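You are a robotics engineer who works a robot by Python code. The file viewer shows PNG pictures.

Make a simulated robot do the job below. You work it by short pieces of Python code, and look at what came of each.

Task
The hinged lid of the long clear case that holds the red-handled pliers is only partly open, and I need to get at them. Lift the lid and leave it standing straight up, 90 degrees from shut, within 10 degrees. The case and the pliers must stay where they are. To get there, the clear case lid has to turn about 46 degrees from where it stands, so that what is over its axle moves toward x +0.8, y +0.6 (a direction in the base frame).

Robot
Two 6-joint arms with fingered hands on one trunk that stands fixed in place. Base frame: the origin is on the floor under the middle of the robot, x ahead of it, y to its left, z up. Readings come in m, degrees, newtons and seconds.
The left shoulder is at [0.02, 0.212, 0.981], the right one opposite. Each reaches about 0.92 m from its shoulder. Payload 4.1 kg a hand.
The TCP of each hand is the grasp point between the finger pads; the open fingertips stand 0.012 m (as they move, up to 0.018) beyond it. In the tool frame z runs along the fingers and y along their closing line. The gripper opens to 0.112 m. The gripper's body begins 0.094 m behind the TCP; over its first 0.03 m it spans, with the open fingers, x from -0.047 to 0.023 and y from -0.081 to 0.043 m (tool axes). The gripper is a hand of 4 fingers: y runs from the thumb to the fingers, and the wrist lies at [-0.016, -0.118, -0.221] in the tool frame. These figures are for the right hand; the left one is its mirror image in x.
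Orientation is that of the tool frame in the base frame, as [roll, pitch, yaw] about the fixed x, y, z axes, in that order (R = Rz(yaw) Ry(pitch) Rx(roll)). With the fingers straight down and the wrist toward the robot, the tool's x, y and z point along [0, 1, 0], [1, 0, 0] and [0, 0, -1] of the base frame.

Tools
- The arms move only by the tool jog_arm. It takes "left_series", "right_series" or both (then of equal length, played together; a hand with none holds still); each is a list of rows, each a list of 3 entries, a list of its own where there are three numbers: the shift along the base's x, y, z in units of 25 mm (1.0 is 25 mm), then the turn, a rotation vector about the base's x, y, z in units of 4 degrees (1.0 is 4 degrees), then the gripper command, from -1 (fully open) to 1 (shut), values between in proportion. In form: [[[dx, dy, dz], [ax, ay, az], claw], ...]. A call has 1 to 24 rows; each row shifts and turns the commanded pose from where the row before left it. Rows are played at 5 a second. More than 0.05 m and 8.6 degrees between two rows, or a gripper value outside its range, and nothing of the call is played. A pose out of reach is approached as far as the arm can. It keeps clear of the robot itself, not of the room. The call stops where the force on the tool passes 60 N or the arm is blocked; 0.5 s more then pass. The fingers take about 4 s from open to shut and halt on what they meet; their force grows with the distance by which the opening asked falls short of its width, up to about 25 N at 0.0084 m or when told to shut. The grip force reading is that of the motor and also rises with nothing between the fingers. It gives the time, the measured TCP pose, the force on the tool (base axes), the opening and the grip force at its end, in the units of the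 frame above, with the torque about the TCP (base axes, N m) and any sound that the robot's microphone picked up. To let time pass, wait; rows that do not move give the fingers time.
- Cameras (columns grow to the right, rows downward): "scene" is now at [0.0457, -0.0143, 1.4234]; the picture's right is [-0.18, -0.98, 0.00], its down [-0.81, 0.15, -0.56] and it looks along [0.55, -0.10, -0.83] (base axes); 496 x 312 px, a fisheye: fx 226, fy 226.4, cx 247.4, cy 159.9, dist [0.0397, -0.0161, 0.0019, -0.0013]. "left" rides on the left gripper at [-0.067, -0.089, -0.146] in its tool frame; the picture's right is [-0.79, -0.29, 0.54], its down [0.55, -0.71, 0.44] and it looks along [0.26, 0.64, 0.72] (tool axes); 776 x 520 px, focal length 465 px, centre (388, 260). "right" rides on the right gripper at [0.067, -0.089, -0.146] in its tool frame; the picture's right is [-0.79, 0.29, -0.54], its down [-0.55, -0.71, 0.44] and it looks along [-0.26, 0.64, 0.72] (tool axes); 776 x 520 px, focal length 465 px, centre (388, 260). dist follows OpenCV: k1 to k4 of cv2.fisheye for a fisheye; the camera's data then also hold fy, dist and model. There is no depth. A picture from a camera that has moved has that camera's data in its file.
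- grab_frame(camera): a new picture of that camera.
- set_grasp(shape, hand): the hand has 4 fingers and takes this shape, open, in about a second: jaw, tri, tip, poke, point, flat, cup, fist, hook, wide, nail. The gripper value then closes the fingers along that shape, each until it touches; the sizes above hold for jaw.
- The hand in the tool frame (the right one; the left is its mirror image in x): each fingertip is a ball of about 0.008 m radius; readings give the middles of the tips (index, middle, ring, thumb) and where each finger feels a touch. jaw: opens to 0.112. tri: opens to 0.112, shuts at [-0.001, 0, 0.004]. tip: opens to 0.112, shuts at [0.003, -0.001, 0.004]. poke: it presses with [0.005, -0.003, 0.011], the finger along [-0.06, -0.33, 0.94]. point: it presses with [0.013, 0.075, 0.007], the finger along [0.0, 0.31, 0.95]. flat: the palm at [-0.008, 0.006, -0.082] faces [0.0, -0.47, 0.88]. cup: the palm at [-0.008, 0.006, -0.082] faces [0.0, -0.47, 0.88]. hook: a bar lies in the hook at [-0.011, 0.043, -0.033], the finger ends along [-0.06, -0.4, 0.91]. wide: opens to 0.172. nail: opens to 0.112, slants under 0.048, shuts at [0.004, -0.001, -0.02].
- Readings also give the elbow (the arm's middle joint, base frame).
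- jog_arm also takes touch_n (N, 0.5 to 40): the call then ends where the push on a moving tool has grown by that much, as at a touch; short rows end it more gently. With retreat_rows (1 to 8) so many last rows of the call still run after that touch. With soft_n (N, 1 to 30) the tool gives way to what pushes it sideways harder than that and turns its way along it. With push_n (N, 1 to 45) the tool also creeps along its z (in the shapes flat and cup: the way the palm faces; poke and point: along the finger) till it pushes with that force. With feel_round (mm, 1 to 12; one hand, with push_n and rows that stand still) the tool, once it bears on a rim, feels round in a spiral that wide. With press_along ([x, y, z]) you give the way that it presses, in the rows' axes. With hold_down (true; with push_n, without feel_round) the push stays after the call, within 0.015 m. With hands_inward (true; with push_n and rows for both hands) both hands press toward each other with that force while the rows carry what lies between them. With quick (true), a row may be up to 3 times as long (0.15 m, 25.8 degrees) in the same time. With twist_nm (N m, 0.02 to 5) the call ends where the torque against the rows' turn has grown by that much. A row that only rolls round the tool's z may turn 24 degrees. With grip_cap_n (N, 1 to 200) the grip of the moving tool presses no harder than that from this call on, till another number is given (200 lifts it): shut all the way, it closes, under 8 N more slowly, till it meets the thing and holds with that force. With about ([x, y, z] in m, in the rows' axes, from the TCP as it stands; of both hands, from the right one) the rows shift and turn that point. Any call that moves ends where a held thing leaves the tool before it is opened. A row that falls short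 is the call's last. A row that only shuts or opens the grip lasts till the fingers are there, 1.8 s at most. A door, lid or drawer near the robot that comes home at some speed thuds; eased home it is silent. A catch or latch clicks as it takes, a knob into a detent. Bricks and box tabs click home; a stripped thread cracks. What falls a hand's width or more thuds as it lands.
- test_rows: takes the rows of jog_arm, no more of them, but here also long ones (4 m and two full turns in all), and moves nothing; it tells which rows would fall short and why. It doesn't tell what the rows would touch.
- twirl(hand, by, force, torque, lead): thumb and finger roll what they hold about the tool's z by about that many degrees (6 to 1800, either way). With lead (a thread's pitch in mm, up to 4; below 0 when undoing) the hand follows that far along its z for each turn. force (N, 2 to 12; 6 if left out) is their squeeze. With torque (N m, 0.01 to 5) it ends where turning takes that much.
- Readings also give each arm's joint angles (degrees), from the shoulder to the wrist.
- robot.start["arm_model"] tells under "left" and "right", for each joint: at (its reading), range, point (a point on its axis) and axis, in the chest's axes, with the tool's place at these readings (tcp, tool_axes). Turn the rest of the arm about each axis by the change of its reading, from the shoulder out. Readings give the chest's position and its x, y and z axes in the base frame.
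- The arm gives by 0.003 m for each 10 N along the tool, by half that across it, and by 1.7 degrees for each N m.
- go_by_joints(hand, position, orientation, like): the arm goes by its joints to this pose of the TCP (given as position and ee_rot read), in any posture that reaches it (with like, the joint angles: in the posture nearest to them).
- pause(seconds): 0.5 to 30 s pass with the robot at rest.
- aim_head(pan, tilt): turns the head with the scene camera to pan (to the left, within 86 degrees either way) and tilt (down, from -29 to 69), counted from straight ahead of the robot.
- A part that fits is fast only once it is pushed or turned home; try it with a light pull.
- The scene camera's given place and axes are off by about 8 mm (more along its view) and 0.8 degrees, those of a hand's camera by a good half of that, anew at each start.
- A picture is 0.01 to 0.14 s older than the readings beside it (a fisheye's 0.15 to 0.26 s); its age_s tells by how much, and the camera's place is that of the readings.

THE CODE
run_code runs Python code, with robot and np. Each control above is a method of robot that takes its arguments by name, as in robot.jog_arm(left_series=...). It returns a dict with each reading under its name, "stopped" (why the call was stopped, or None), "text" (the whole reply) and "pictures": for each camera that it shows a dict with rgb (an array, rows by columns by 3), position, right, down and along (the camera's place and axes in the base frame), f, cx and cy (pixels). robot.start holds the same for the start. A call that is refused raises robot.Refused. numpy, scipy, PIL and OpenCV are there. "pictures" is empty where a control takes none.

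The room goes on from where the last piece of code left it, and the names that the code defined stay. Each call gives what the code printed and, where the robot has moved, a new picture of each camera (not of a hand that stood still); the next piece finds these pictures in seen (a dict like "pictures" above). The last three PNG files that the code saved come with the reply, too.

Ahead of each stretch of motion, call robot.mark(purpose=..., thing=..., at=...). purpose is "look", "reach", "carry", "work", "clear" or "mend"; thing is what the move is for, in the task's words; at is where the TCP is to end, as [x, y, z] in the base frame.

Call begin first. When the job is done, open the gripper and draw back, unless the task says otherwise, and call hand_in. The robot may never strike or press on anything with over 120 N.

Request:
begin()

```text
The code runs in /workdir/runs/start0.
t: 0.0
left_position: [0.498, 0.4038, 1.0017]
left_ee_rot: [180.0, 0.2, 109.6]
left_wrist_force: [0.7, -0.5, 0.3]
left_moment: [-0.01, -0.01, -0.02]
left_opening: 0.1114
left_grasp_force: 0.0
left_shape: jaw
left_fingertips: [[-0.0124, 0.0631, 0.0041], [0.0108, 0.0639, 0.0043], [0.0344, 0.0645, -0.0013], [0.0004, -0.0639, 0.002]]
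left_joint angles: [6.8, 7.4, 0.0, 116.0, -59.8, 27.0, 54.2]
left_elbow: [0.1025, 0.3473, 1.3182]
right_position: [0.5802, 0.0005, 0.962]
right_ee_rot: [180.0, 0.0, 109.7]
right_wrist_force: [0.0, 0.4, 0.4]
right_moment: [0.01, -0.05, 0.0]
right_opening: 0.1119
right_grasp_force: 0.0
right_shape: jaw
right_fingertips: [[0.0122, 0.0634, 0.0038], [-0.0107, 0.064, 0.0035], [-0.0338, 0.0635, -0.0003], [0.0002, -0.0645, 0.0018]]
right_joint angles: [-29.3, 35.7, 0.0, 101.3, -57.0, 24.7, 52.5]
right_elbow: [0.2355, -0.1944, 1.2834]
chest position: [0.0003, 0.0, 0.981]
chest axes: [[1.0, 0.0, 0.0], [0.0, 1.0, 0.0], [0.0, 0.0, 1.0]]
head pan, tilt: [-10.7, 55.9]
at 0 s; pictures: scene, right, left
```

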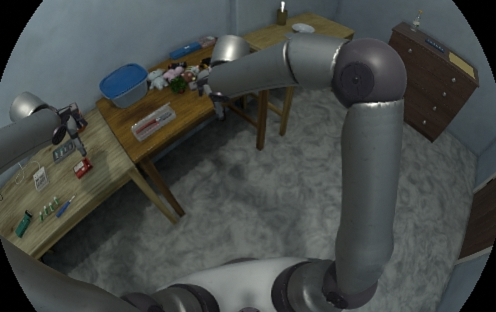

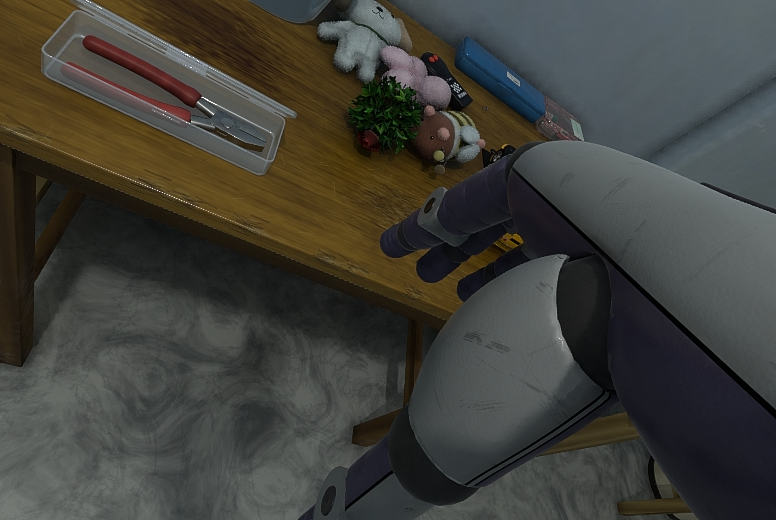

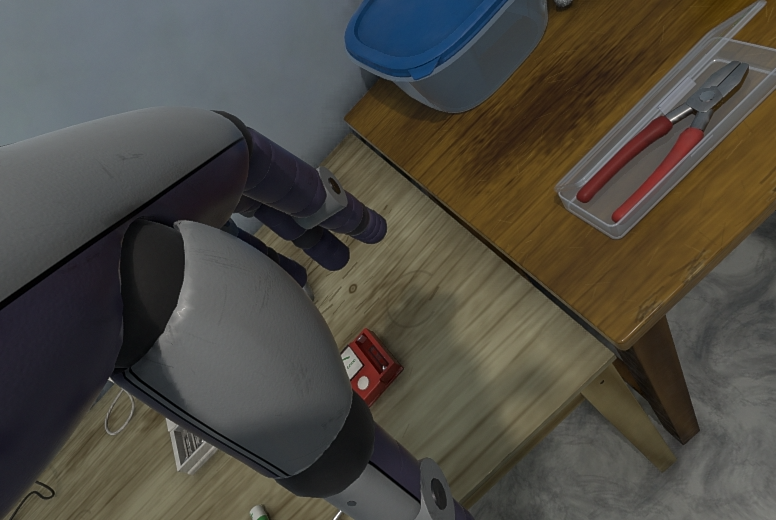

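```python
from PIL import Image
import cv2, json
P=robot.start['pictures']
for k,v in P.items():
    print(k,{a:(b if a!='rgb' else b.shape) for a,b in v.items()})
print(robot.start.keys())
print(robot.start['arm_model'])
def crop(p,box,s,name):
    im=Image.fromarray(p['rgb']).crop(box)
    im=im.resize((im.width*s,im.height*s),Image.BICUBIC); im.save(name)
crop(P['right'],(20,0,320,200),4,'r.png')
crop(P['left'],(536,0,776,260),4,'l.png')
crop(P['scene'],(115,85,195,155),12,'s.png')
```

```text
scene {'position': array([ 0.0457, -0.0143,  1.4234]), 'right': array([-0.185 , -0.9827,  0.    ]), 'down': array([-0.8142,  0.1533, -0.56  ]), 'along': array([ 0.5503, -0.1036, -0.8285]), 'f': 226.0, 'cx': 247.4, 'cy': 159.9, 'fy': 226.4, 'dist': array([ 0.0397, -0.0161,  0.0019, -0.0013]), 'model': 'fisheye', 'age_s': 0.184, 'rgb': (312, 496, 3)}
right {'position': array([0.4755, 0.0331, 1.1078]), 'right': array([ 0.537 , -0.6495,  0.5382]), 'down': array([-0.4835, -0.7598, -0.4347]), 'along': array([ 0.6914, -0.0268, -0.722 ]), 'f': 465.1, 'cx': 388.0, 'cy': 260.0, 'age_s': 0.019, 'rgb': (520, 776, 3)}
left {'position': array([0.4374, 0.3117, 1.1491]), 'right': array([-0.004 , -0.8422, -0.5393]), 'down': array([-0.8549,  0.2826, -0.435 ]), 'along': array([ 0.5187,  0.4592, -0.7211]), 'f': 465.1, 'cx': 388.0, 'cy': 260.0, 'age_s': 0.048, 'rgb': (520, 776, 3)}
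dict_keys(['stopped', 'text', 't', 'left_position', 'left_ee_rot', 'left_wrist_force', 'left_moment', 'left_opening', 'left_grasp_force', 'left_shape', 'left_fingertips', 'left_joint angles', 'left_elbow', 'right_position', 'right_ee_rot', 'right_wrist_force', 'right_moment', 'right_opening', 'right_grasp_force', 'right_shape', 'right_fingertips', 'right_joint angles', 'right_elbow', 'chest position', 'chest axes', 'head pan, tilt', 'pictures', 'arm_model'])
{'left': {'at': [6.79, 7.42, 0.0, 116.0, -59.84, 26.98, 54.16], 'range': [[-129.0, 129.0], [-84.0, 118.0], [0.0, 0.0], [2.0, 147.0], [-164.0, 164.0], [-115.0, 115.0], [-172.0, 172.0]], 'point': [[0.02, 0.1566, -0.1514], [0.02, 0.2119, 0.0], [0.0343, 0.2515, 0.1034], [0.1035, 0.3462, 0.3389], [0.1978, 0.3502, 0.3171], [0.382, 0.3799, 0.2423], [0.4217, 0.394, 0.1865]], 'axis': [[0.0, 0.3429, 0.9394], [-0.1182, 0.9328, -0.3405], [0.0, 0.0, 0.0], [-0.1182, 0.9328, -0.3405], [-0.8289, 0.0962, 0.5511], [0.4134, 0.769, 0.4876], [-0.5677, -0.201, 0.7983]], 'slides': [False, False, False, False, False, False, False], 'tcp': [0.499, 0.4038, 0.0211], 'tool_axes': [[-0.335, 0.9422, -0.001], [0.9422, 0.335, 0.0005], [0.0008, -0.0008, -1.0]]}, 'right': {'at': [-29.3, 35.68, 0.0, 101.33, -56.98, 24.67, 52.48], 'range': [[-129.0, 129.0], [-84.0, 118.0], [0.0, 0.0], [2.0, 147.0], [-164.0, 164.0], [-115.0, 115.0], [-172.0, 172.0]], 'point': [[0.02, -0.1566, -0.1514], [0.02, -0.2119, 0.0], [0.0768, -0.2131, 0.0961], [0.2351, -0.195, 0.3055], [0.3117, -0.1406, 0.2818], [0.4754, -0.0554, 0.2023], [0.515, -0.0412, 0.1463]], 'axis': [[0.0, 0.3429, -0.9394], [-0.4893, 0.8192, 0.299], [0.0, 0.0, 0.0], [-0.4893, 0.8192, 0.299], [0.5947, 0.5642, -0.5727], [-0.8015, 0.3606, -0.477], [0.5666, 0.2028, -0.7987]], 'slides': [False, False, False, False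, False, False, False], 'tcp': [0.5811, 0.0, -0.0191], 'tool_axes': [[-0.3365, 0.9417, 0.0003], [0.9417, 0.3365, -0.0001], [-0.0002, 0.0003, -1.0]]}}
at 0 s; pictures: r.png, l.png, s.png
```

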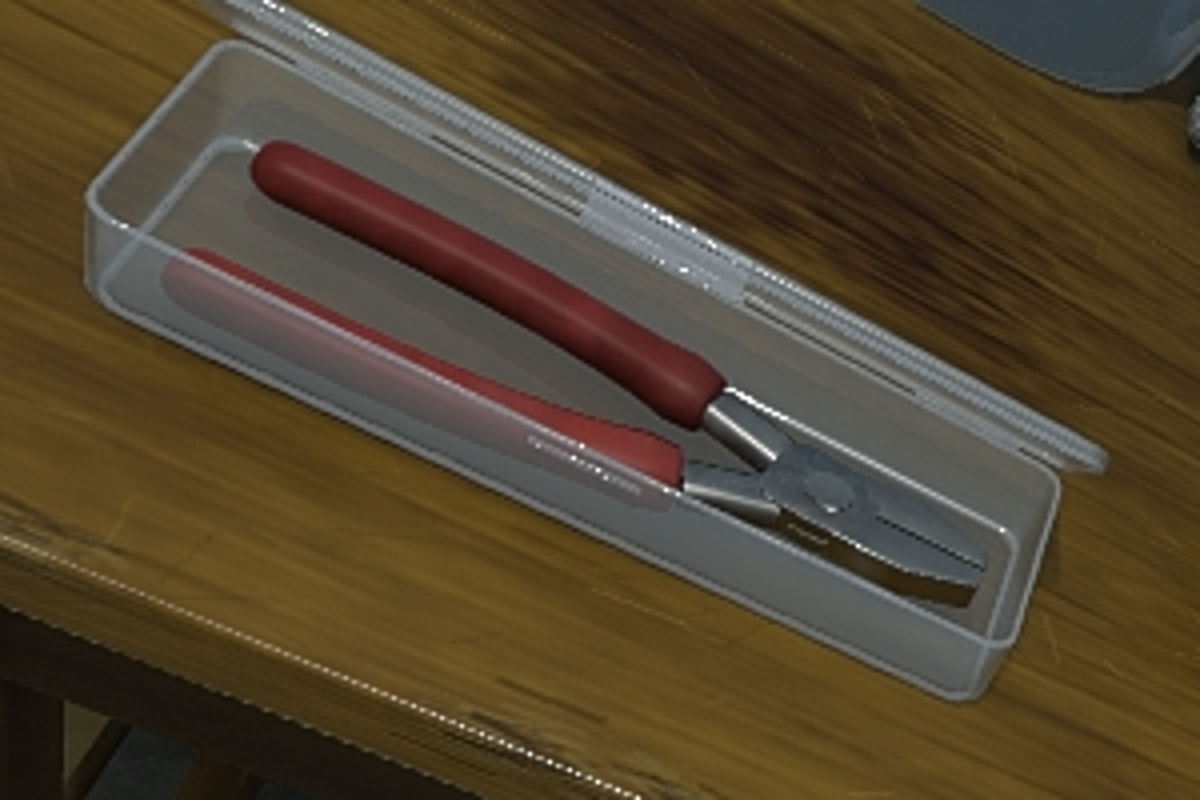

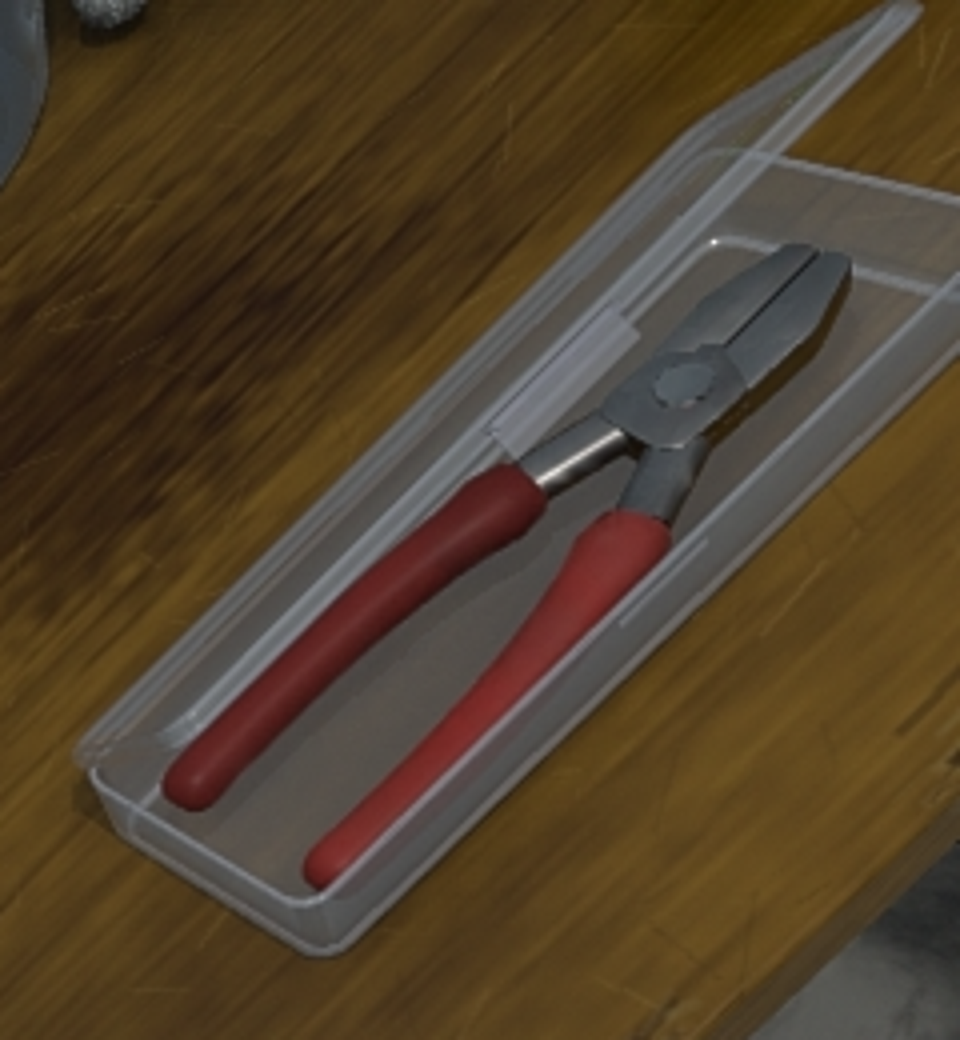

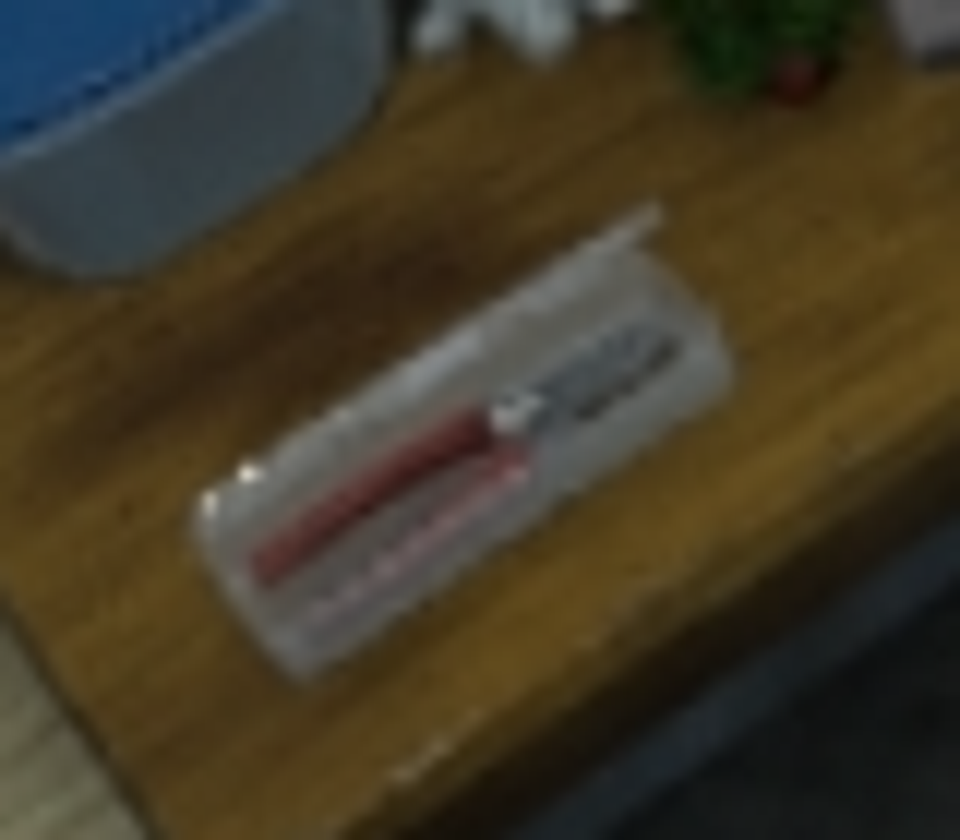

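```python
def ray(p,u,v):
    if p.get('model')=='fisheye':
        K=np.array([[p['f'],0,p['cx']],[0,p['fy'],p['cy']],[0,0,1]])
        x,y=cv2.fisheye.undistortPoints(np.array([[[u,v]]],float),K,np.array(p['dist'])).ravel()
    else:
        x,y=(u-p['cx'])/p['f'],(v-p['cy'])/p['f']
    d=x*p['right']+y*p['down']+p['along']
    return np.array(p['position']),d/np.linalg.norm(d)
def proj(p,X):
    X=np.atleast_2d(X)-p['position']
    c=np.stack([X@p['right'],X@p['down'],X@p['along']],1)
    if p.get('model')=='fisheye':
        K=np.array([[p['f'],0,p['cx']],[0,p['fy'],p['cy']],[0,0,1]])
        return cv2.fisheye.distortPoints((c[:,:2]/c[:,2:])[None],K,np.array(p['dist']))[0]
    return c[:,:2]/c[:,2:]*p['f']+[p['cx'],p['cy']]
def tri(rs):
    A=sum(np.eye(3)-np.outer(d,d) for o,d in rs); b=sum((np.eye(3)-np.outer(d,d))@o for o,d in rs)
    X=np.linalg.solve(A,b)
    return X,[np.linalg.norm(np.cross(X-o,d)) for o,d in rs]
np.set_printoptions(precision=4,suppress=True)
pts={'pivot':((828,490),(685,385)),'h1':((272,166),(190,785)),'h2':((185,275),(327,862)),'lidR':((1103,462),(912,8)),
'tabL':((583,212),(517,462)),'tabR':((742,302),(638,333)),'rimFL':((225,42),(94,775)),'rimNL':((90,198),(312,903)),'rimFR':((1056,478),(722,150)),'botNL':((95,298),(330,953)),'ferr':((718,410),(535,472)),'tip':((985,568),(818,251))}
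T={}
for k,(a,b) in pts.items():
    X,e=tri([ray(P['right'],20+a[0]/4-.5,a[1]/4-.5),ray(P['left'],536+b[0]/4-.5,b[1]/4-.5)])
    T[k]=X
    print(k,X,np.array(e),(proj(P['scene'],X)+.5-[115,85])*12)
```

```text
pivot [0.7682 0.2225 0.763 ] [0.0047 0.0047] [[572.3085 395.5249]]
h1 [0.7136 0.341  0.7558] [0.0044 0.0044] [[256.8887 577.4302]]
h2 [0.6804 0.3182 0.7565] [0.0052 0.0052] [[304.4104 636.1188]]
lidR [0.7887 0.1764 0.8185] [0.0046 0.0046] [[659.0451 221.1293]]
tabL [0.719  0.2644 0.8183] [0.0031 0.0031] [[400.5184 404.5724]]
tabR [0.7378 0.2378 0.8175] [0.0043 0.0043] [[480.0047 353.353 ]]
rimFL [0.7142 0.3592 0.7716] [0.0041 0.0041] [[194.501  555.9391]]
rimNL [0.663  0.3232 0.7744] [0.0029 0.0029] [[266.8301 643.886 ]]
rimFR [0.8194 0.1991 0.7738] [0.0049 0.0049] [[633.6633 267.6665]]
botNL [0.6649 0.3235 0.7473] [0.0037 0.0037] [[295.3021 689.8418]]
ferr [0.763  0.2536 0.7586] [0.0053 0.0053] [[493.3156 429.2101]]
tip [0.7919 0.19   0.7614] [0.0048 0.0048] [[662.268  338.3768]]
at 0 s; pictures: none, as the robot has not moved
```

```python
def avg(cam,n=4):
    ps=[robot.grab_frame(camera=cam)['pictures'][cam] for _ in range(n)]
    p=dict(ps[-1]); p['rgb']=np.mean([q['rgb'].astype(float) for q in ps],0).round().astype(np.uint8); return p
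A0={c:avg(c,3) for c in ['left','right','scene']}
def crop(p,box,s,name,g=1.5):
    im=Image.fromarray(np.clip(p['rgb']*float(g),0,255).astype(np.uint8)).crop(box)
    im=im.resize((im.width*s,im.height*s),Image.BICUBIC); 
    if name: im.save(name)
    return im
crop(A0['left'],(646,0,776,130),8,'l1.png')
crop(A0['left'],(546,140,666,250),8,'l2.png')
crop(A0['right'],(150,30,310,180),7,'r1.png')
```

```text
at 0 s; pictures: l1.png, l2.png, r1.png
```

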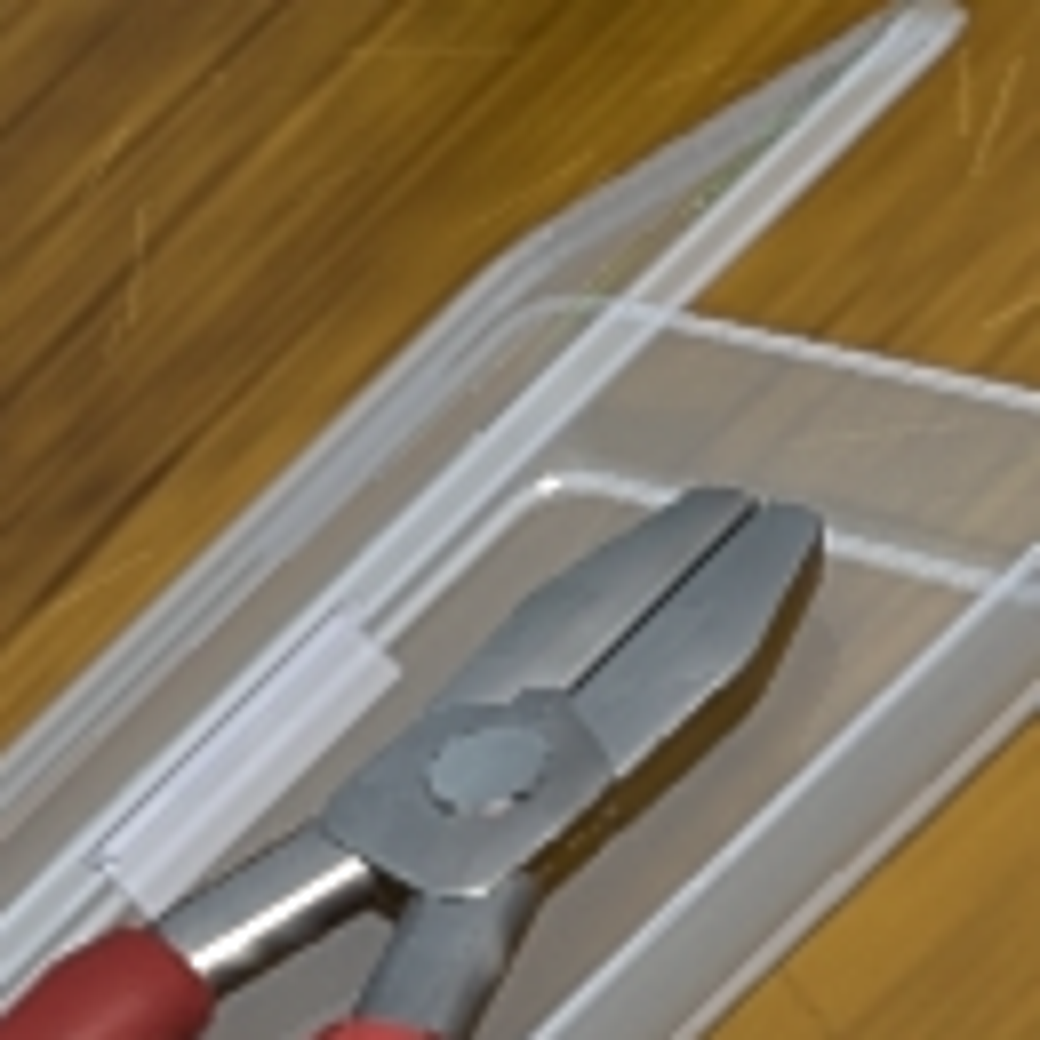

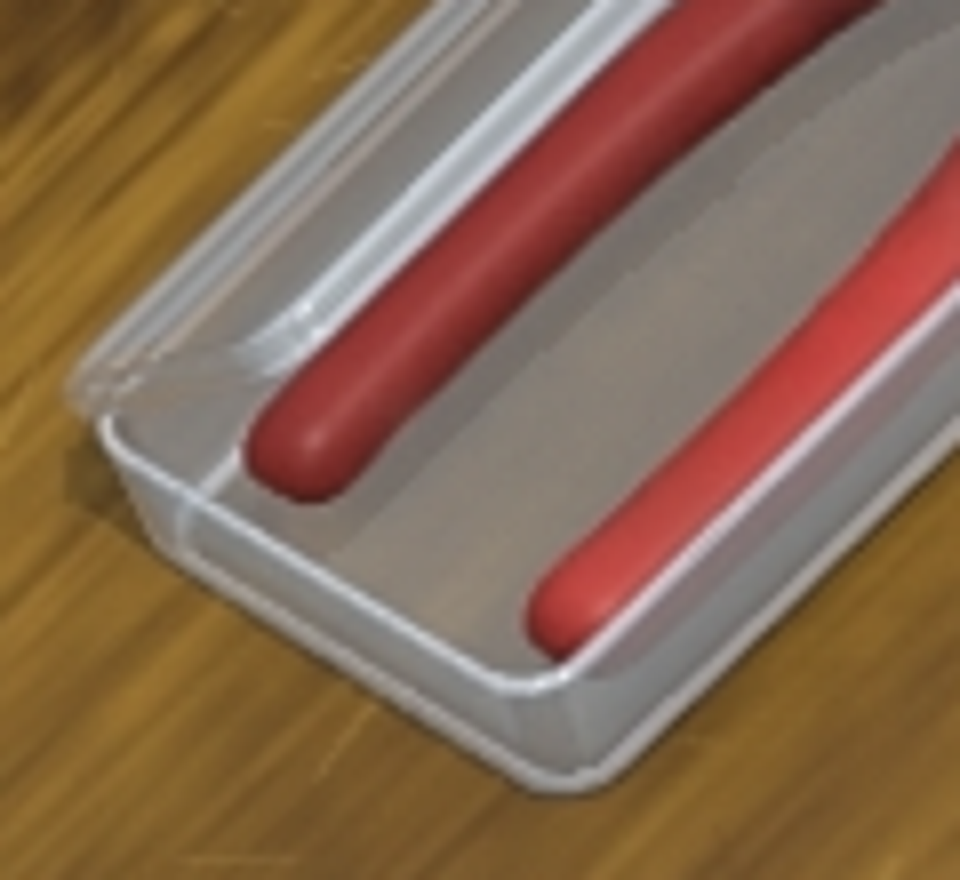

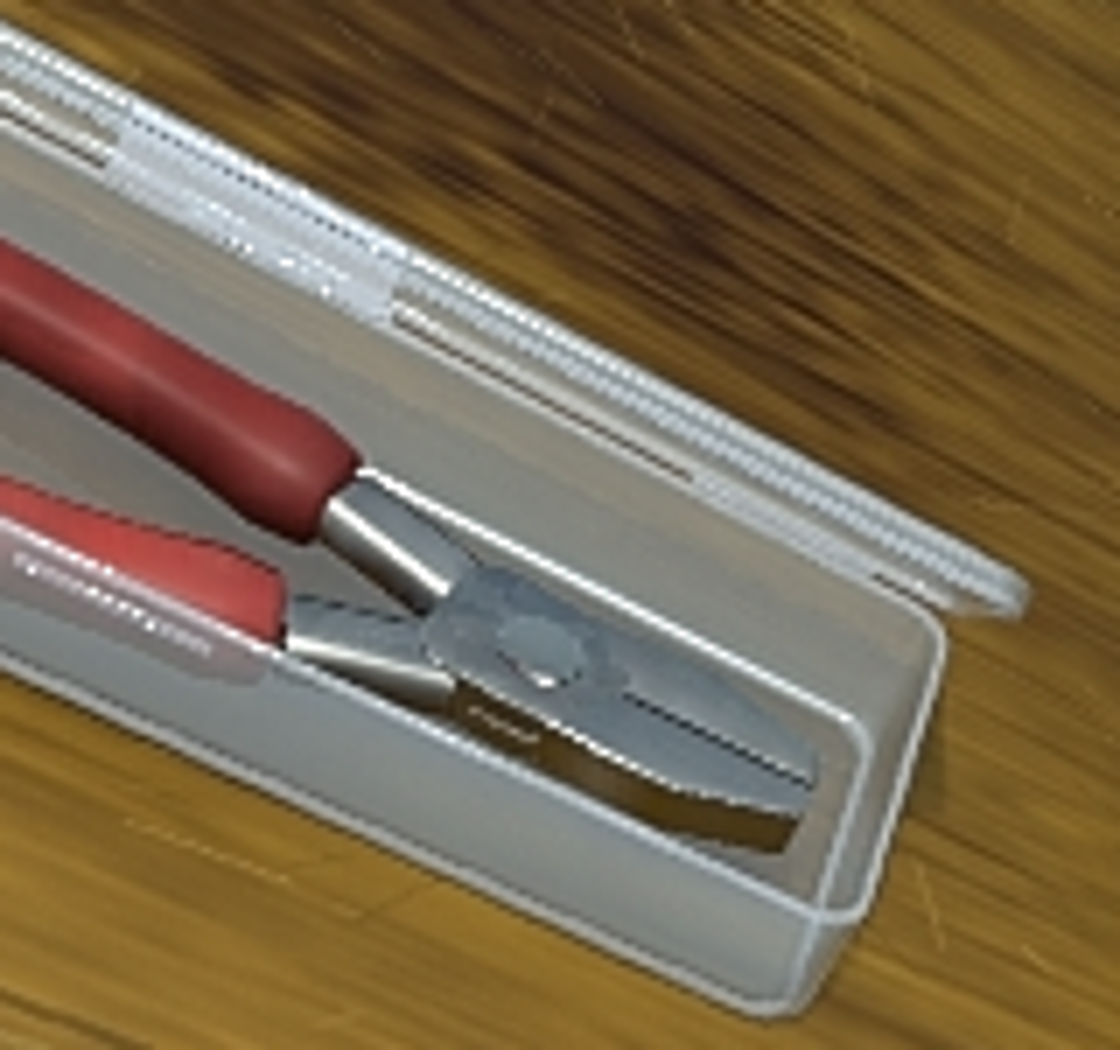

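```python
from scipy.spatial.transform import Rotation as Rot
from PIL import ImageDraw
def pose(r,h): return np.array(r[h+'_position']),Rot.from_euler('xyz',r[h+'_ee_rot'],degrees=True).as_matrix()
def tips(r,h):
    p,R=pose(r,h); return p+np.array(r[h+'_fingertips'])@R.T
for h,box in [('right',(360,190,500,310)),('left',(270,180,410,300))]:
    im=crop(A0[h],box,8,None,2.5); d=ImageDraw.Draw(im)
    for X in tips(robot.start,h):
        uv=proj(A0[h],X)[0]; r=0.008*465/np.linalg.norm(X-A0[h]['position'])*8
        c=(uv+.5-box[:2])*8; print(h,uv,c,r)
        d.ellipse([c[0]-r,c[1]-r,c[0]+r,c[1]+r],outline=(0,255,0))
    im.save(h+'_t.png')
```

```text
right [399.4488 233.0944] [319.5906 348.7551] 135.7378972534452
right [437.3595 258.8274] [622.8762 554.6188] 131.58804853350105
right [477.9899 282.2457] [947.9196 741.9654] 128.1219092036078
right [318.4697 542.5993] [-328.2423 2824.7942] 182.31152519370232
left [378.794  235.5131] [874.3516 448.1049] 134.87801785260936
left [341.2588 261.609 ] [574.0706 656.8723] 130.43609564277148
left [297.4822 282.3323] [223.8572 822.6587] 127.12817620565095
left [456.6777 540.8373] [1497.4215 2890.6984] 179.89574860577488
at 0 s; pictures: right_t.png, left_t.png
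```

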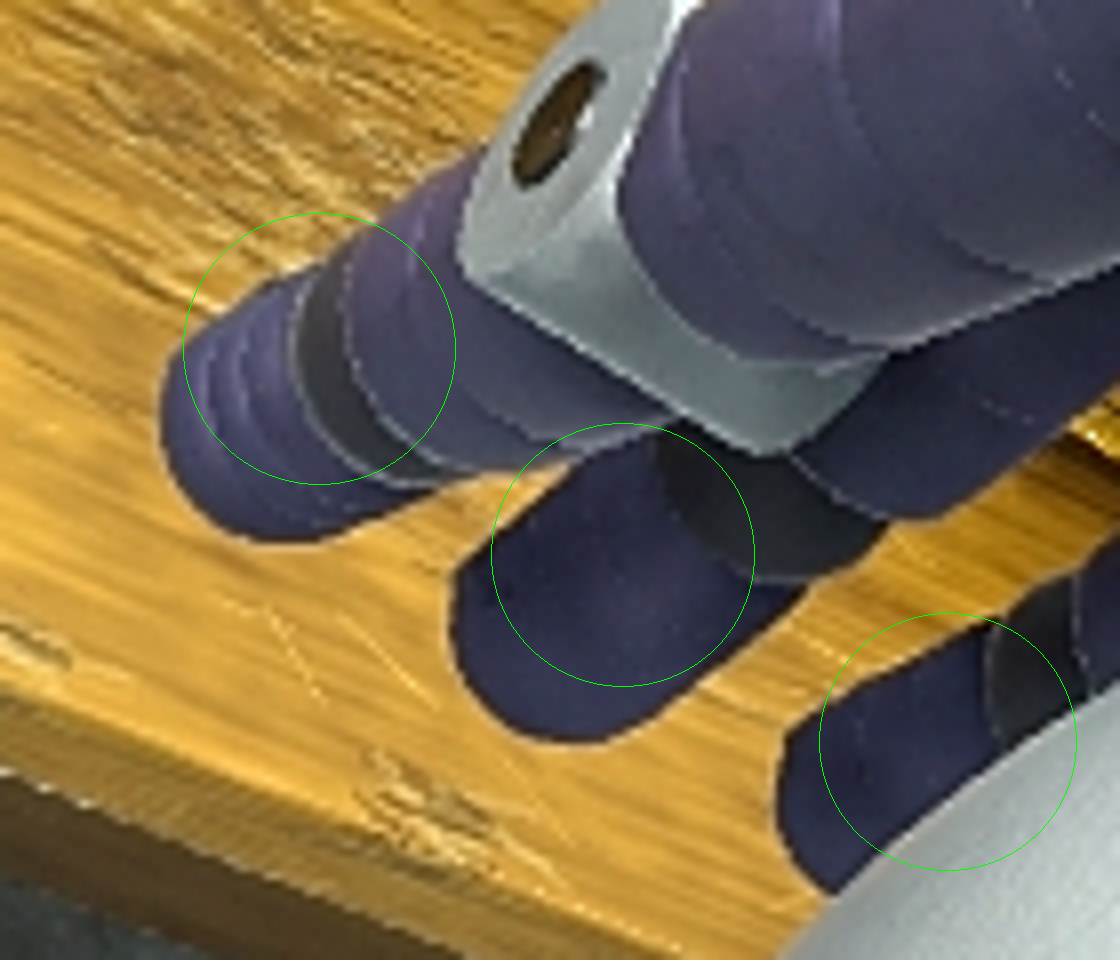

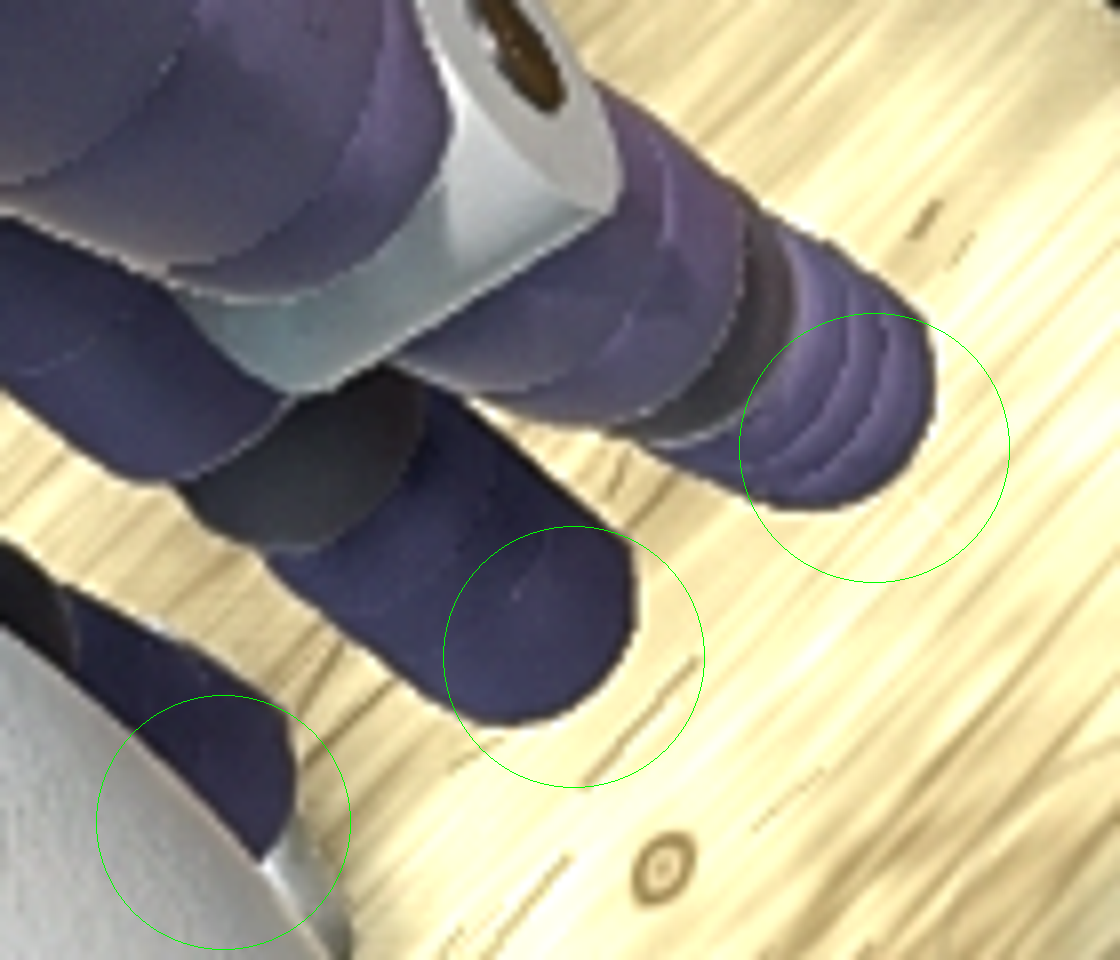

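```python
from scipy.optimize import least_squares
def corr(p,c):
    q=dict(p); M=np.stack([p['right'],p['down'],p['along']],1)
    q['position']=p['position']+M@c[:3]; M2=M@Rot.from_rotvec(c[3:]).as_matrix()
    q['right'],q['down'],q['along']=M2.T; return q
def px(off,s): return lambda u,v:(off[0]+u/s-.5,off[1]+v/s-.5)
l0,l1,l2=px((536,0),4),px((646,0),8),px((546,140),8)
r0,r1=px((20,0),4),px((150,30),7); s0=px((115,85),12)
rt,lt=px((360,190),8),px((270,180),8)
views={'L':('left',A0['left'],'th0'),'R':('right',A0['right'],'th0'),'S':('scene',A0['scene'],'th0')}
lineobs=[('L','rimR',[l1(700,320),l1(1030,400)]),('L','rimN',[l1(1030,555),l1(545,1035),l2(950,295),l2(600,655)]),
('L','rimL',[l2(130,455),l2(480,672)]),('L','rimF',[l2(160,362),l2(520,20),l1(500,335)]),
('L','botN',[l2(950,420),l2(630,765),l1(1035,712),l1(700,1038)]),('L','botL',[l2(200,582),l2(510,782)]),
('L','lidFT',[l1(850,62),l1(400,530),l2(590,5),l2(310,295)]),('L','lidFB',[l1(940,55),l1(690,300),l2(670,0),l2(330,340)]),
('L','lidBT',[l1(470,280),l1(10,738),l2(435,5),l2(90,355)]),('L','lidRT',[l1(530,228),l1(880,8)]),
('R','rimN',[r1(10,522),r1(790,905),r0(130,230)]),('R','rimR',[r1(938,670),r1(875,880)]),('R','rimL',[r0(100,180),r0(205,57)]),
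('R','rimF',[r1(400,335),r1(690,490),r1(900,595),r0(280,62)]),('R','botN',[r1(10,675),r1(730,1010),r0(130,325)]),
('R','lidFT',[r1(10,22),r1(980,555)]),
('S','botN',[s0(340,660),s0(700,412)]),('S','rimL',[s0(205,555),s0(265,640)]),('S','rimR',[s0(660,265),s0(715,335)])]
ptobs={k:[('R',r0(*pts[k][0])),('L',l0(*pts[k][1]))] for k in ['h1','h2','ferr']}
ptobs['pivot']=[('R',r1(540,648)),('L',l1(488,768))]
ptobs['tip']=[('R',r1(812,785)),('L',l1(757,503))]
ptobs['jaw']=[('R',r1(625,695)),('L',l1(572,690))]
ptobs['tabR']=[('R',r1(388,322)),('L',l1(402,672))]
ptobs['tabL']=[('R',r1(105,168)),('L',l1(152,922))]
ptobs['h1'].append(('S',s0(265,568)))
tR,tL=tips(robot.start,'right'),tips(robot.start,'left')
known=[('R',tR[0],rt(290,412)),('R',tR[1],rt(578,612)),('L',tL[0],lt(803,378)),('L',tL[1],lt(508,595))]
Z=np.array([0,0,1.])
g0=dict(x=.768,y=.28,z=.775,psi=.58,L=.2,W=.068,H=.028,t=.006,e=.001,hn=0.001,hz=0.001,th0=np.radians(44))
def frame(g):
    n=np.array([np.cos(g['psi']),np.sin(g['psi']),0]); a=np.array([-n[1],n[0],0]); return np.array([g['x'],g['y'],g['z']]),n,a
def lines(g,th):
    O,n,a=frame(g); L,W,H,t,e=[g[k] for k in 'LWHte']
    u=-n*np.cos(th)+Z*np.sin(th); w=n*np.sin(th)+Z*np.cos(th)
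    Hh=O+g['hn']*n+g['hz']*Z; B=Hh+g['hn']*u-g['hz']*w
    return dict(rimF=(O,a),rimN=(O-W*n,a),rimL=(O+a*L/2,n),rimR=(O-a*L/2,n),botN=(O-W*n-H*Z,a),botL=(O+a*L/2-H*Z,n),
      lidFT=(B+(W+e)*u+t*w,a),lidFB=(B+(W+e)*u,a),lidBT=(B-e*u+t*w,a),lidRT=(B+t*w-a*(L/2+e),u),lidRB=(B-a*(L/2+e),u),lidLT=(B+t*w+a*(L/2+e),u),lidLB=(B+a*(L/2+e),u))
def fit():
    gk=list(g0); pk=list(ptobs)
    def un(x):
        g=dict(zip(gk,x)); m=len(gk); C={c:x[m+6*i:m+6*i+6] for i,c in enumerate(['left','right','scene'])}
        return g,C,dict(zip(pk,x[m+18:].reshape(-1,3)))
    def res(x):
        g,C,X=un(x); V={k:corr(v[1],C[v[0]]) for k,v in views.items()}; r=[]
        for v,k,uvs in lineobs:
            q,d=lines(g,g[views[v][2]])[k]
            nn=np.cross(q-V[v]['position'],d); nn/=np.linalg.norm(nn)
            for uv in uvs: r.append(ray(V[v],*uv)[1]@nn*V[v]['f']/.7)
        for k in pk:
            for v,uv in ptobs[k]: r+=list((proj(V[v],X[k])[0]-uv)/.7)
        for v,Xk,uv in known: r+=list((proj(V[v],Xk)[0]-uv)/2)
        for c in C:
            s=(.006,.01) if c=='scene' else (.003,.006)
            r+=list(C[c][:3]/s[0])+list(C[c][3:]/s[1])
        r+=[(g['hn']-.001)/.002,(g['hz']-.001)/.002,(g['e']-.001)/.001]
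        return np.array(r)
    x0=np.r_[list(g0.values()),np.zeros(18),np.concatenate([tri([ray(views[v][1],*uv) for v,uv in ptobs[k]])[0] for k in pk])]
    s=least_squares(res,x0,loss='soft_l1',x_scale=.01)
    sd=np.sqrt(np.diag(np.linalg.inv(s.jac.T@s.jac)))
    g,C,X=un(s.x)
    print({k:(round(float(g[k]),4),round(float(e),4)) for k,e in zip(gk,sd)}); print(C); print('rms',np.sqrt(np.mean(s.fun**2)),np.abs(s.fun).max())
    return g,C,X
g,C,X=fit(); O,n,a=frame(g); print(np.degrees(g['th0']),np.degrees(g['psi']))
loc=lambda X:np.array([(X-O)@n,(X-O)@a,(X-O)@Z])
for k in X: print(k,X[k],loc(X[k]))
```

```text
{'x': (0.7638, 0.0047), 'y': (0.2788, 0.002), 'z': (0.7758, 0.0054), 'psi': (0.599, 0.0053), 'L': (0.1929, 0.002), 'W': (0.0633, 0.0009), 'H': (0.025, 0.0009), 't': (0.0049, 0.0005), 'e': (0.001, 0.0009), 'hn': (0.0023, 0.0015), 'hz': (-0.0001, 0.0018), 'th0': (0.7849, 0.0103)}
{'left': array([ 0.0033,  0.0025,  0.0011, -0.0051,  0.0026,  0.0005]), 'right': array([ 0.0011, -0.0022, -0.0019,  0.005 ,  0.0035, -0.0074]), 'scene': array([-0.0003,  0.0008, -0.0003, -0.0027, -0.0018, -0.0016])}
rms 0.6859744348410878 3.234967832775582
44.969651326018386 34.32037288755631
h1 [0.7082 0.3388 0.7599] [-0.0121  0.0808 -0.0159]
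h2 [0.6757 0.3169 0.7594] [-0.0513  0.081  -0.0164]
ferr [0.7579 0.2528 0.7622] [-0.0195 -0.0182 -0.0136]
pivot [0.7637 0.2222 0.7664] [-0.032  -0.0468 -0.0094]
tip [0.7866 0.1901 0.765 ] [-0.0311 -0.0862 -0.0108]
jaw [0.7707 0.2122 0.7653] [-0.0318 -0.059  -0.0104]
tabR [0.7326 0.2371 0.8203] [-0.0493 -0.0169  0.0445]
tabL [0.7141 0.2636 0.821 ] [-0.0496  0.0154  0.0452]
at 0 s; pictures: none, as the robot has not moved
```

```python
V={k:corr(v[1],C[v[0]]) for k,v in views.items()}
def onz(p,uv,z):
    o,d=ray(p,*uv); return o+d*(z-o[2])/d[2]
zt=g['z']-g['H']
for uv in [r0(10,537),r0(640,797),(370,145)]: print('table',loc(onz(V['R'],uv,zt)))
def lidpt(th,uu,ww,aa):
    O,n,a=frame(g); th=np.radians(th)
    u=-n*np.cos(th)+Z*np.sin(th); w=n*np.sin(th)+Z*np.cos(th)
    return O+g['hn']*n+g['hz']*Z+uu*u+ww*w+aa*a
el=np.radians(53)
zt_=n*np.cos(el)-Z*np.sin(el); Rw=np.stack([a,np.cross(zt_,a),zt_],1)
tipT=np.array([.013,.0725,-.0006]); AA=-.036
pre=lidpt(45,.092,-.018,AA)-Rw@tipT
def rows_from(ps,Rs,claw):
    return [[list(map(float,(ps[i+1]-ps[i])/.025)),list(map(float,Rot.from_matrix(Rs[i+1]@Rs[i].T).as_rotvec(degrees=True)/4)),claw] for i in range(len(ps)-1)]
def bez(cp,N):
    from math import comb
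    s=np.linspace(0,1,N+1); s=s*s*(3-2*s); k=len(cp)-1
    return [sum(comb(k,j)*t**j*(1-t)**(k-j)*cp[j] for j in range(k+1)) for t in s],s
def slerp(Ra,Rb,s):
    rv=Rot.from_matrix(Rb@Ra.T).as_rotvec(); return [Rot.from_rotvec(rv*t).as_matrix()@Ra for t in s]
p0,R0=pose(robot.start,'right')
print(pre,loc(pre),loc(p0))
ps=[p0,pre,lidpt(45,.053,-.005,AA)-Rw@tipT,lidpt(70,.053,-.005,AA)-Rw@tipT,lidpt(100,.053,-.005,AA)-Rw@tipT]
print(robot.test_rows(right_series=rows_from(ps,[R0]+[Rw]*4,-1))['text'])
```

```text
table [-0.1237  0.0801 -0.025 ]
table [-0.1242 -0.0362 -0.025 ]
table [ 0.0579 -0.2057 -0.025 ]
[0.6815 0.1633 0.7839] [-0.1331 -0.049   0.0081] [-0.3085 -0.1264  0.1862]
right hand would fall short: row 1, 2, 3, 4 (row 1: joint 4 at its end (1 is at the shoulder); short by 0.131 m and 21.0 degrees; another posture of the arm reaches the last pose)
right fingertips at the last pose, as now bent (base frame): [[0.787, 0.249, 0.819], [0.801, 0.23, 0.82], [0.812, 0.21, 0.823], [0.709, 0.181, 0.744]]
at 0 s; pictures: scene
```

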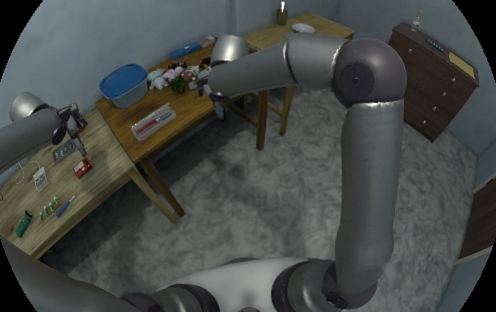

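```python
AM=robot.start['arm_model']; CH=np.array(robot.start['chest position'])
def fk(h,q,allp=False):
    m=AM[h]; R=np.eye(3); t=np.zeros(3); J=[]
    for i in range(7):
        pt=np.array(m['point'][i]); J.append(R@pt+t+CH)
        ax=np.array(m['axis'][i])
        if not ax.any(): continue
        Ri=Rot.from_rotvec(ax/np.linalg.norm(ax)*np.radians(q[i]-m['at'][i])).as_matrix()
        t=t+R@(pt-Ri@pt); R=R@Ri
    o=(R@np.array(m['tcp'])+t+CH,R@np.array(m['tool_axes']).T)
    return o+(J,) if allp else o
idx=[0,1,3,4,5,6]
def ik(h,p,R,q0):
    rg=np.array(AM[h]['range'])[idx]
    def f(x):
        q=np.zeros(7); q[idx]=x; pp,RR=fk(h,q)
        return np.r_[pp-p,.2*Rot.from_matrix(RR@R.T).as_rotvec()]
    s=least_squares(f,np.clip(np.array(q0)[idx],rg[:,0]+.01,rg[:,1]-.01),bounds=(rg[:,0],rg[:,1]),gtol=1e-12)
    q=np.zeros(7); q[idx]=s.x; return q,np.linalg.norm(s.fun)
def Rtool(el,head,roll=0):
    hd=np.radians(head); nn=np.array([np.cos(hd),np.sin(hd),0]); aa=np.array([-nn[1],nn[0],0]); e=np.radians(el)
    z=nn*np.cos(e)-Z*np.sin(e); R=np.stack([aa,np.cross(z,aa),z],1)
    return R@Rot.from_rotvec(np.array([0,.31,.95])*np.radians(roll)).as_matrix()
np.set_printoptions(precision=3,linewidth=160)
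def trial(h,el,head,roll,AA,verbose=False):
    tt=tipT*([1,1,1] if h=='right' else [-1,1,1])
    R=Rtool(el,head,roll); p0,R0=pose(robot.start,h); pre=lidpt(45,.092,-.018,AA)-R@tt
    s=np.linspace(0,1,11); q=AM[h]['at']; Q=[];E=[]
    for p,RR in list(zip([p0+(pre-p0)*t for t in s],slerp(R0,R,s)))+[(lidpt(t,.053,-.005,AA)-R@tt,R) for t in (45,70,95)]:
        q,e=ik(h,p,RR,q); Q.append(q);E.append(e)
    Q=np.array(Q)
    print(h,el,head,roll,'err %.3f'%max(E),Q[10].round(),Q[-1].round(),'min|q6| %.0f'%np.abs(Q[:,5]).min())
    if verbose: print(Q.round())
trial('right',53,34,0,-.036,True)
for el_ in (53,62,70):
    for hd in (15,34,50):
        trial('right',el_,hd,0,-.036)
for el_ in (53,62):
    for hd in (0,15,34):
        trial('left',el_,hd,0,.034)
```

```text
right 53 34 0 err 0.050 [ -23.   72.    0.   82. -164.   36.  146.] [ -22.   85.    0.   50. -164.   16.  143.] min|q6| 14
[[ -29.   36.    0.  102.  -57.   25.   53.]
 [ -27.   37.    0.  106.  -79.   18.   72.]
 [ -23.   40.    0.  107. -108.   14.   97.]
 [ -20.   43.    0.  105. -135.   14.  120.]
 [ -18.   47.    0.  102. -155.   15.  138.]
 [ -18.   50.    0.   99. -164.   18.  146.]
 [ -19.   54.    0.   97. -164.   22.  146.]
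 [ -20.   59.    0.   94. -164.   26.  146.]
 [ -21.   63.    0.   91. -164.   29.  146.]
 [ -22.   68.    0.   87. -164.   33.  146.]
 [ -23.   72.    0.   82. -164.   36.  146.]
 [ -22.   80.    0.   68. -164.   28.  144.]
 [ -22.   81.    0.   61. -164.   23.  144.]
 [ -22.   85.    0.   50. -164.   16.  143.]]
right 53 15 0 err 0.000 [ -25.   76.    0.   88. -161.   54.  154.] [ -26.   86.    0.   61. -153.   39.  144.] min|q6| 19
right 53 34 0 err 0.050 [ -23.   72.    0.   82. -164.   36.  146.] [ -22.   85.    0.   50. -164.   16.  143.] min|q6| 14
right 53 50 0 err 0.088 [ -20.   74.    0.   65. -164.    6.  134.] [-20.  87.   0.  50. -58. -25.  27.] min|q6| 5
right 62 15 0 err 0.000 [ -27.   71.    0.   88. -151.   43.  147.] [ -28.   83.    0.   61. -137.   31.  131.] min|q6| 19
right 62 34 0 err 0.031 [ -21.   69.    0.   80. -164.   23.  143.] [ -21.   83.    0.   49. -164.    5.  142.] min|q6| 5
right 62 50 0 err 0.053 [-21.  70.   0.  80. -41. -24.   9.] [-19.  85.   0.  48. -85. -17.  54.] min|q6| 0
right 70 15 0 err 0.000 [ -28.   69.    0.   86. -138.   33.  135.] [ -31.   82.    0.   58. -111.   26.  108.] min|q6| 20
right 70 34 0 err 0.013 [ -20.   68.    0.   77. -164.   12.  142.] [ -21.   81.    0.   53. -137.    2.  116.] min|q6| 2
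right 70 50 0 err 0.015 [-22.  68.   0.  77. -55. -13.  24.] [ -16.   92.    0.   22. -148.  -29.  116.] min|q6| 0
left 53 0 0 err 0.073 [  10.   48.    0.  122. -164.   63.  150.] [  14.   51.    0.  104. -164.   46.  145.] min|q6| 13
left 53 15 0 err 0.028 [  10.   53.    0.  124. -164.   77.  158.] [  13.   54.    0.  109. -164.   63.  154.] min|q6| 18
left 53 34 0 err 0.000 [   1.   58.    0.  122. -144.   86.  163.] [   6.   59.    0.  108. -148.   75.  156.] min|q6| 22
left 62 0 0 err 0.055 [  11.   43.    0.  119. -164.   47.  145.] [  15.   47.    0.  101. -164.   32.  141.] min|q6| 13
left 62 15 0 err 0.014 [  11.   47.    0.  124. -164.   63.  156.] [  14.   49.    0.  108. -164.   49.  152.] min|q6| 18
left 62 34 0 err 0.000 [  -1.   52.    0.  122. -138.   73.  159.] [   4.   54.    0.  108. -141.   63.  151.] min|q6| 23
at 0 s; pictures: none, as the robot has not moved
```

```python
for hd in (10,20):
    for rl in (-30,-15,0,15):
        trial('right',58,hd,rl,-.036)
```

```text
right 58 10 -30 err 0.000 [ -23.   70.    0.   86. -163.   39.  126.] [ -25.   81.    0.   60. -150.   25.  113.] min|q6| 19
right 58 10 -15 err 0.000 [ -26.   72.    0.   88. -156.   46.  137.] [ -27.   83.    0.   61. -144.   33.  124.] min|q6| 20
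right 58 10 0 err 0.000 [ -29.   74.    0.   88. -148.   51.  148.] [ -30.   86.    0.   60. -136.   39.  133.] min|q6| 20
right 58 10 15 err 0.000 [ -32.   77.    0.   85. -138.   54.  158.] [ -33.   89.    0.   55. -125.   42.  139.] min|q6| 21
right 58 20 -30 err 0.025 [ -22.   70.    0.   81. -164.   28.  121.] [ -21.   82.    0.   52. -164.   11.  120.] min|q6| 11
right 58 20 -15 err 0.015 [ -22.   71.    0.   85. -164.   37.  137.] [ -22.   82.    0.   58. -164.   21.  135.] min|q6| 18
right 58 20 0 err 0.002 [ -23.   72.    0.   87. -164.   43.  152.] [ -24.   83.    0.   61. -155.   29.  143.] min|q6| 18
right 58 20 15 err 0.000 [ -26.   74.    0.   88. -155.   48.  162.] [ -28.   84.    0.   61. -144.   34.  149.] min|q6| 19
at 0 s; pictures: none, as the robot has not moved
```

```python
Rw=Rtool(58,14,0)
pre=lidpt(45,.092,-.018,AA)-Rw@tipT
robot.mark(purpose="reach",thing="lid of the clear case",at=[float(v) for v in pre])
r1_=robot.set_grasp(shape="point",hand="right"); print(r1_['text'])
p0,R0=pose(r1_,'right')
ps=[p0,pre,lidpt(45,.053,-.005,AA)-Rw@tipT,lidpt(70,.053,-.005,AA)-Rw@tipT,lidpt(100,.053,-.005,AA)-Rw@tipT]
print(robot.test_rows(right_series=rows_from(ps,[R0]+[Rw]*4,-1))['text'])
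for p in ps[1:]:
    print([loc(p+Rw@np.array(t)) for t in r1_['right_fingertips']], loc(p+Rw@[.067,-.089,-.146]))
B0={c:robot.grab_frame(camera=c)['pictures'][c] for c in ['right','scene']}
crop(B0['scene'],(170,20,290,140),7,'s.png',2)
```

```text
t: 1.6
left_position: [0.498, 0.4038, 1.0017]
left_ee_rot: [180.0, 0.2, 109.6]
left_wrist_force: [0.0, 0.7, 1.0]
left_moment: [-0.01, -0.01, 0.02]
left_opening: 0.1114
left_grasp_force: 0.0
left_shape: jaw
left_fingertips: [[-0.0124, 0.0631, 0.0041], [0.0108, 0.0639, 0.0043], [0.0344, 0.0645, -0.0013], [0.0004, -0.0639, 0.002]]
left_joint angles: [6.8, 7.4, 0.0, 116.0, -59.8, 27.0, 54.2]
left_elbow: [0.1025, 0.3473, 1.3182]
right_position: [0.5801, 0.0005, 0.962]
right_ee_rot: [180.0, 0.0, 109.7]
right_wrist_force: [-0.8, -0.3, 0.5]
right_moment: [0.0, 0.0, -0.02]
right_opening: 0.0
right_grasp_force: 0.1
right_shape: point
right_fingertips: [[0.0134, 0.0736, -0.0024], [-0.0117, -0.0244, -0.0451], [-0.0268, -0.0248, -0.0481], [0.0208, 0.0375, -0.0285]]
right_joint angles: [-29.3, 35.7, 0.0, 101.3, -57.0, 24.7, 52.5]
right_elbow: [0.2355, -0.1944, 1.2834]
chest position: [0.0003, 0.0, 0.981]
chest axes: [[1.0, 0.0, 0.0], [0.0, 1.0, 0.0], [0.0, 0.0, 1.0]]
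head pan, tilt: [-10.7, 55.9]
every row is in reach
right fingertips at the last pose, as now bent (base frame): [[0.791, 0.252, 0.83], [0.694, 0.204, 0.815], [0.695, 0.187, 0.816], [0.745, 0.248, 0.834]]
[array([-0.075, -0.036,  0.054]), array([-0.183, -0.022,  0.039]), array([-0.19 , -0.036,  0.041]), array([-0.115, -0.013,  0.057])] [-0.257  0.089  0.09 ]
[array([-0.039, -0.036,  0.036]), array([-0.147, -0.022,  0.02 ]), array([-0.154, -0.036,  0.023]), array([-0.078, -0.013,  0.039])] [-0.221  0.089  0.072]
[array([-0.02 , -0.036,  0.05 ]), array([-0.128, -0.022,  0.034]), array([-0.135, -0.036,  0.037]), array([-0.06 , -0.013,  0.053])] [-0.203  0.089  0.086]
[array([ 0.007, -0.036,  0.055]), array([-0.101, -0.022,  0.039]), array([-0.108, -0.036,  0.042]), array([-0.032, -0.013,  0.058])] [-0.175  0.089  0.091]
at 2 s; pictures: scene, right, s.png
```

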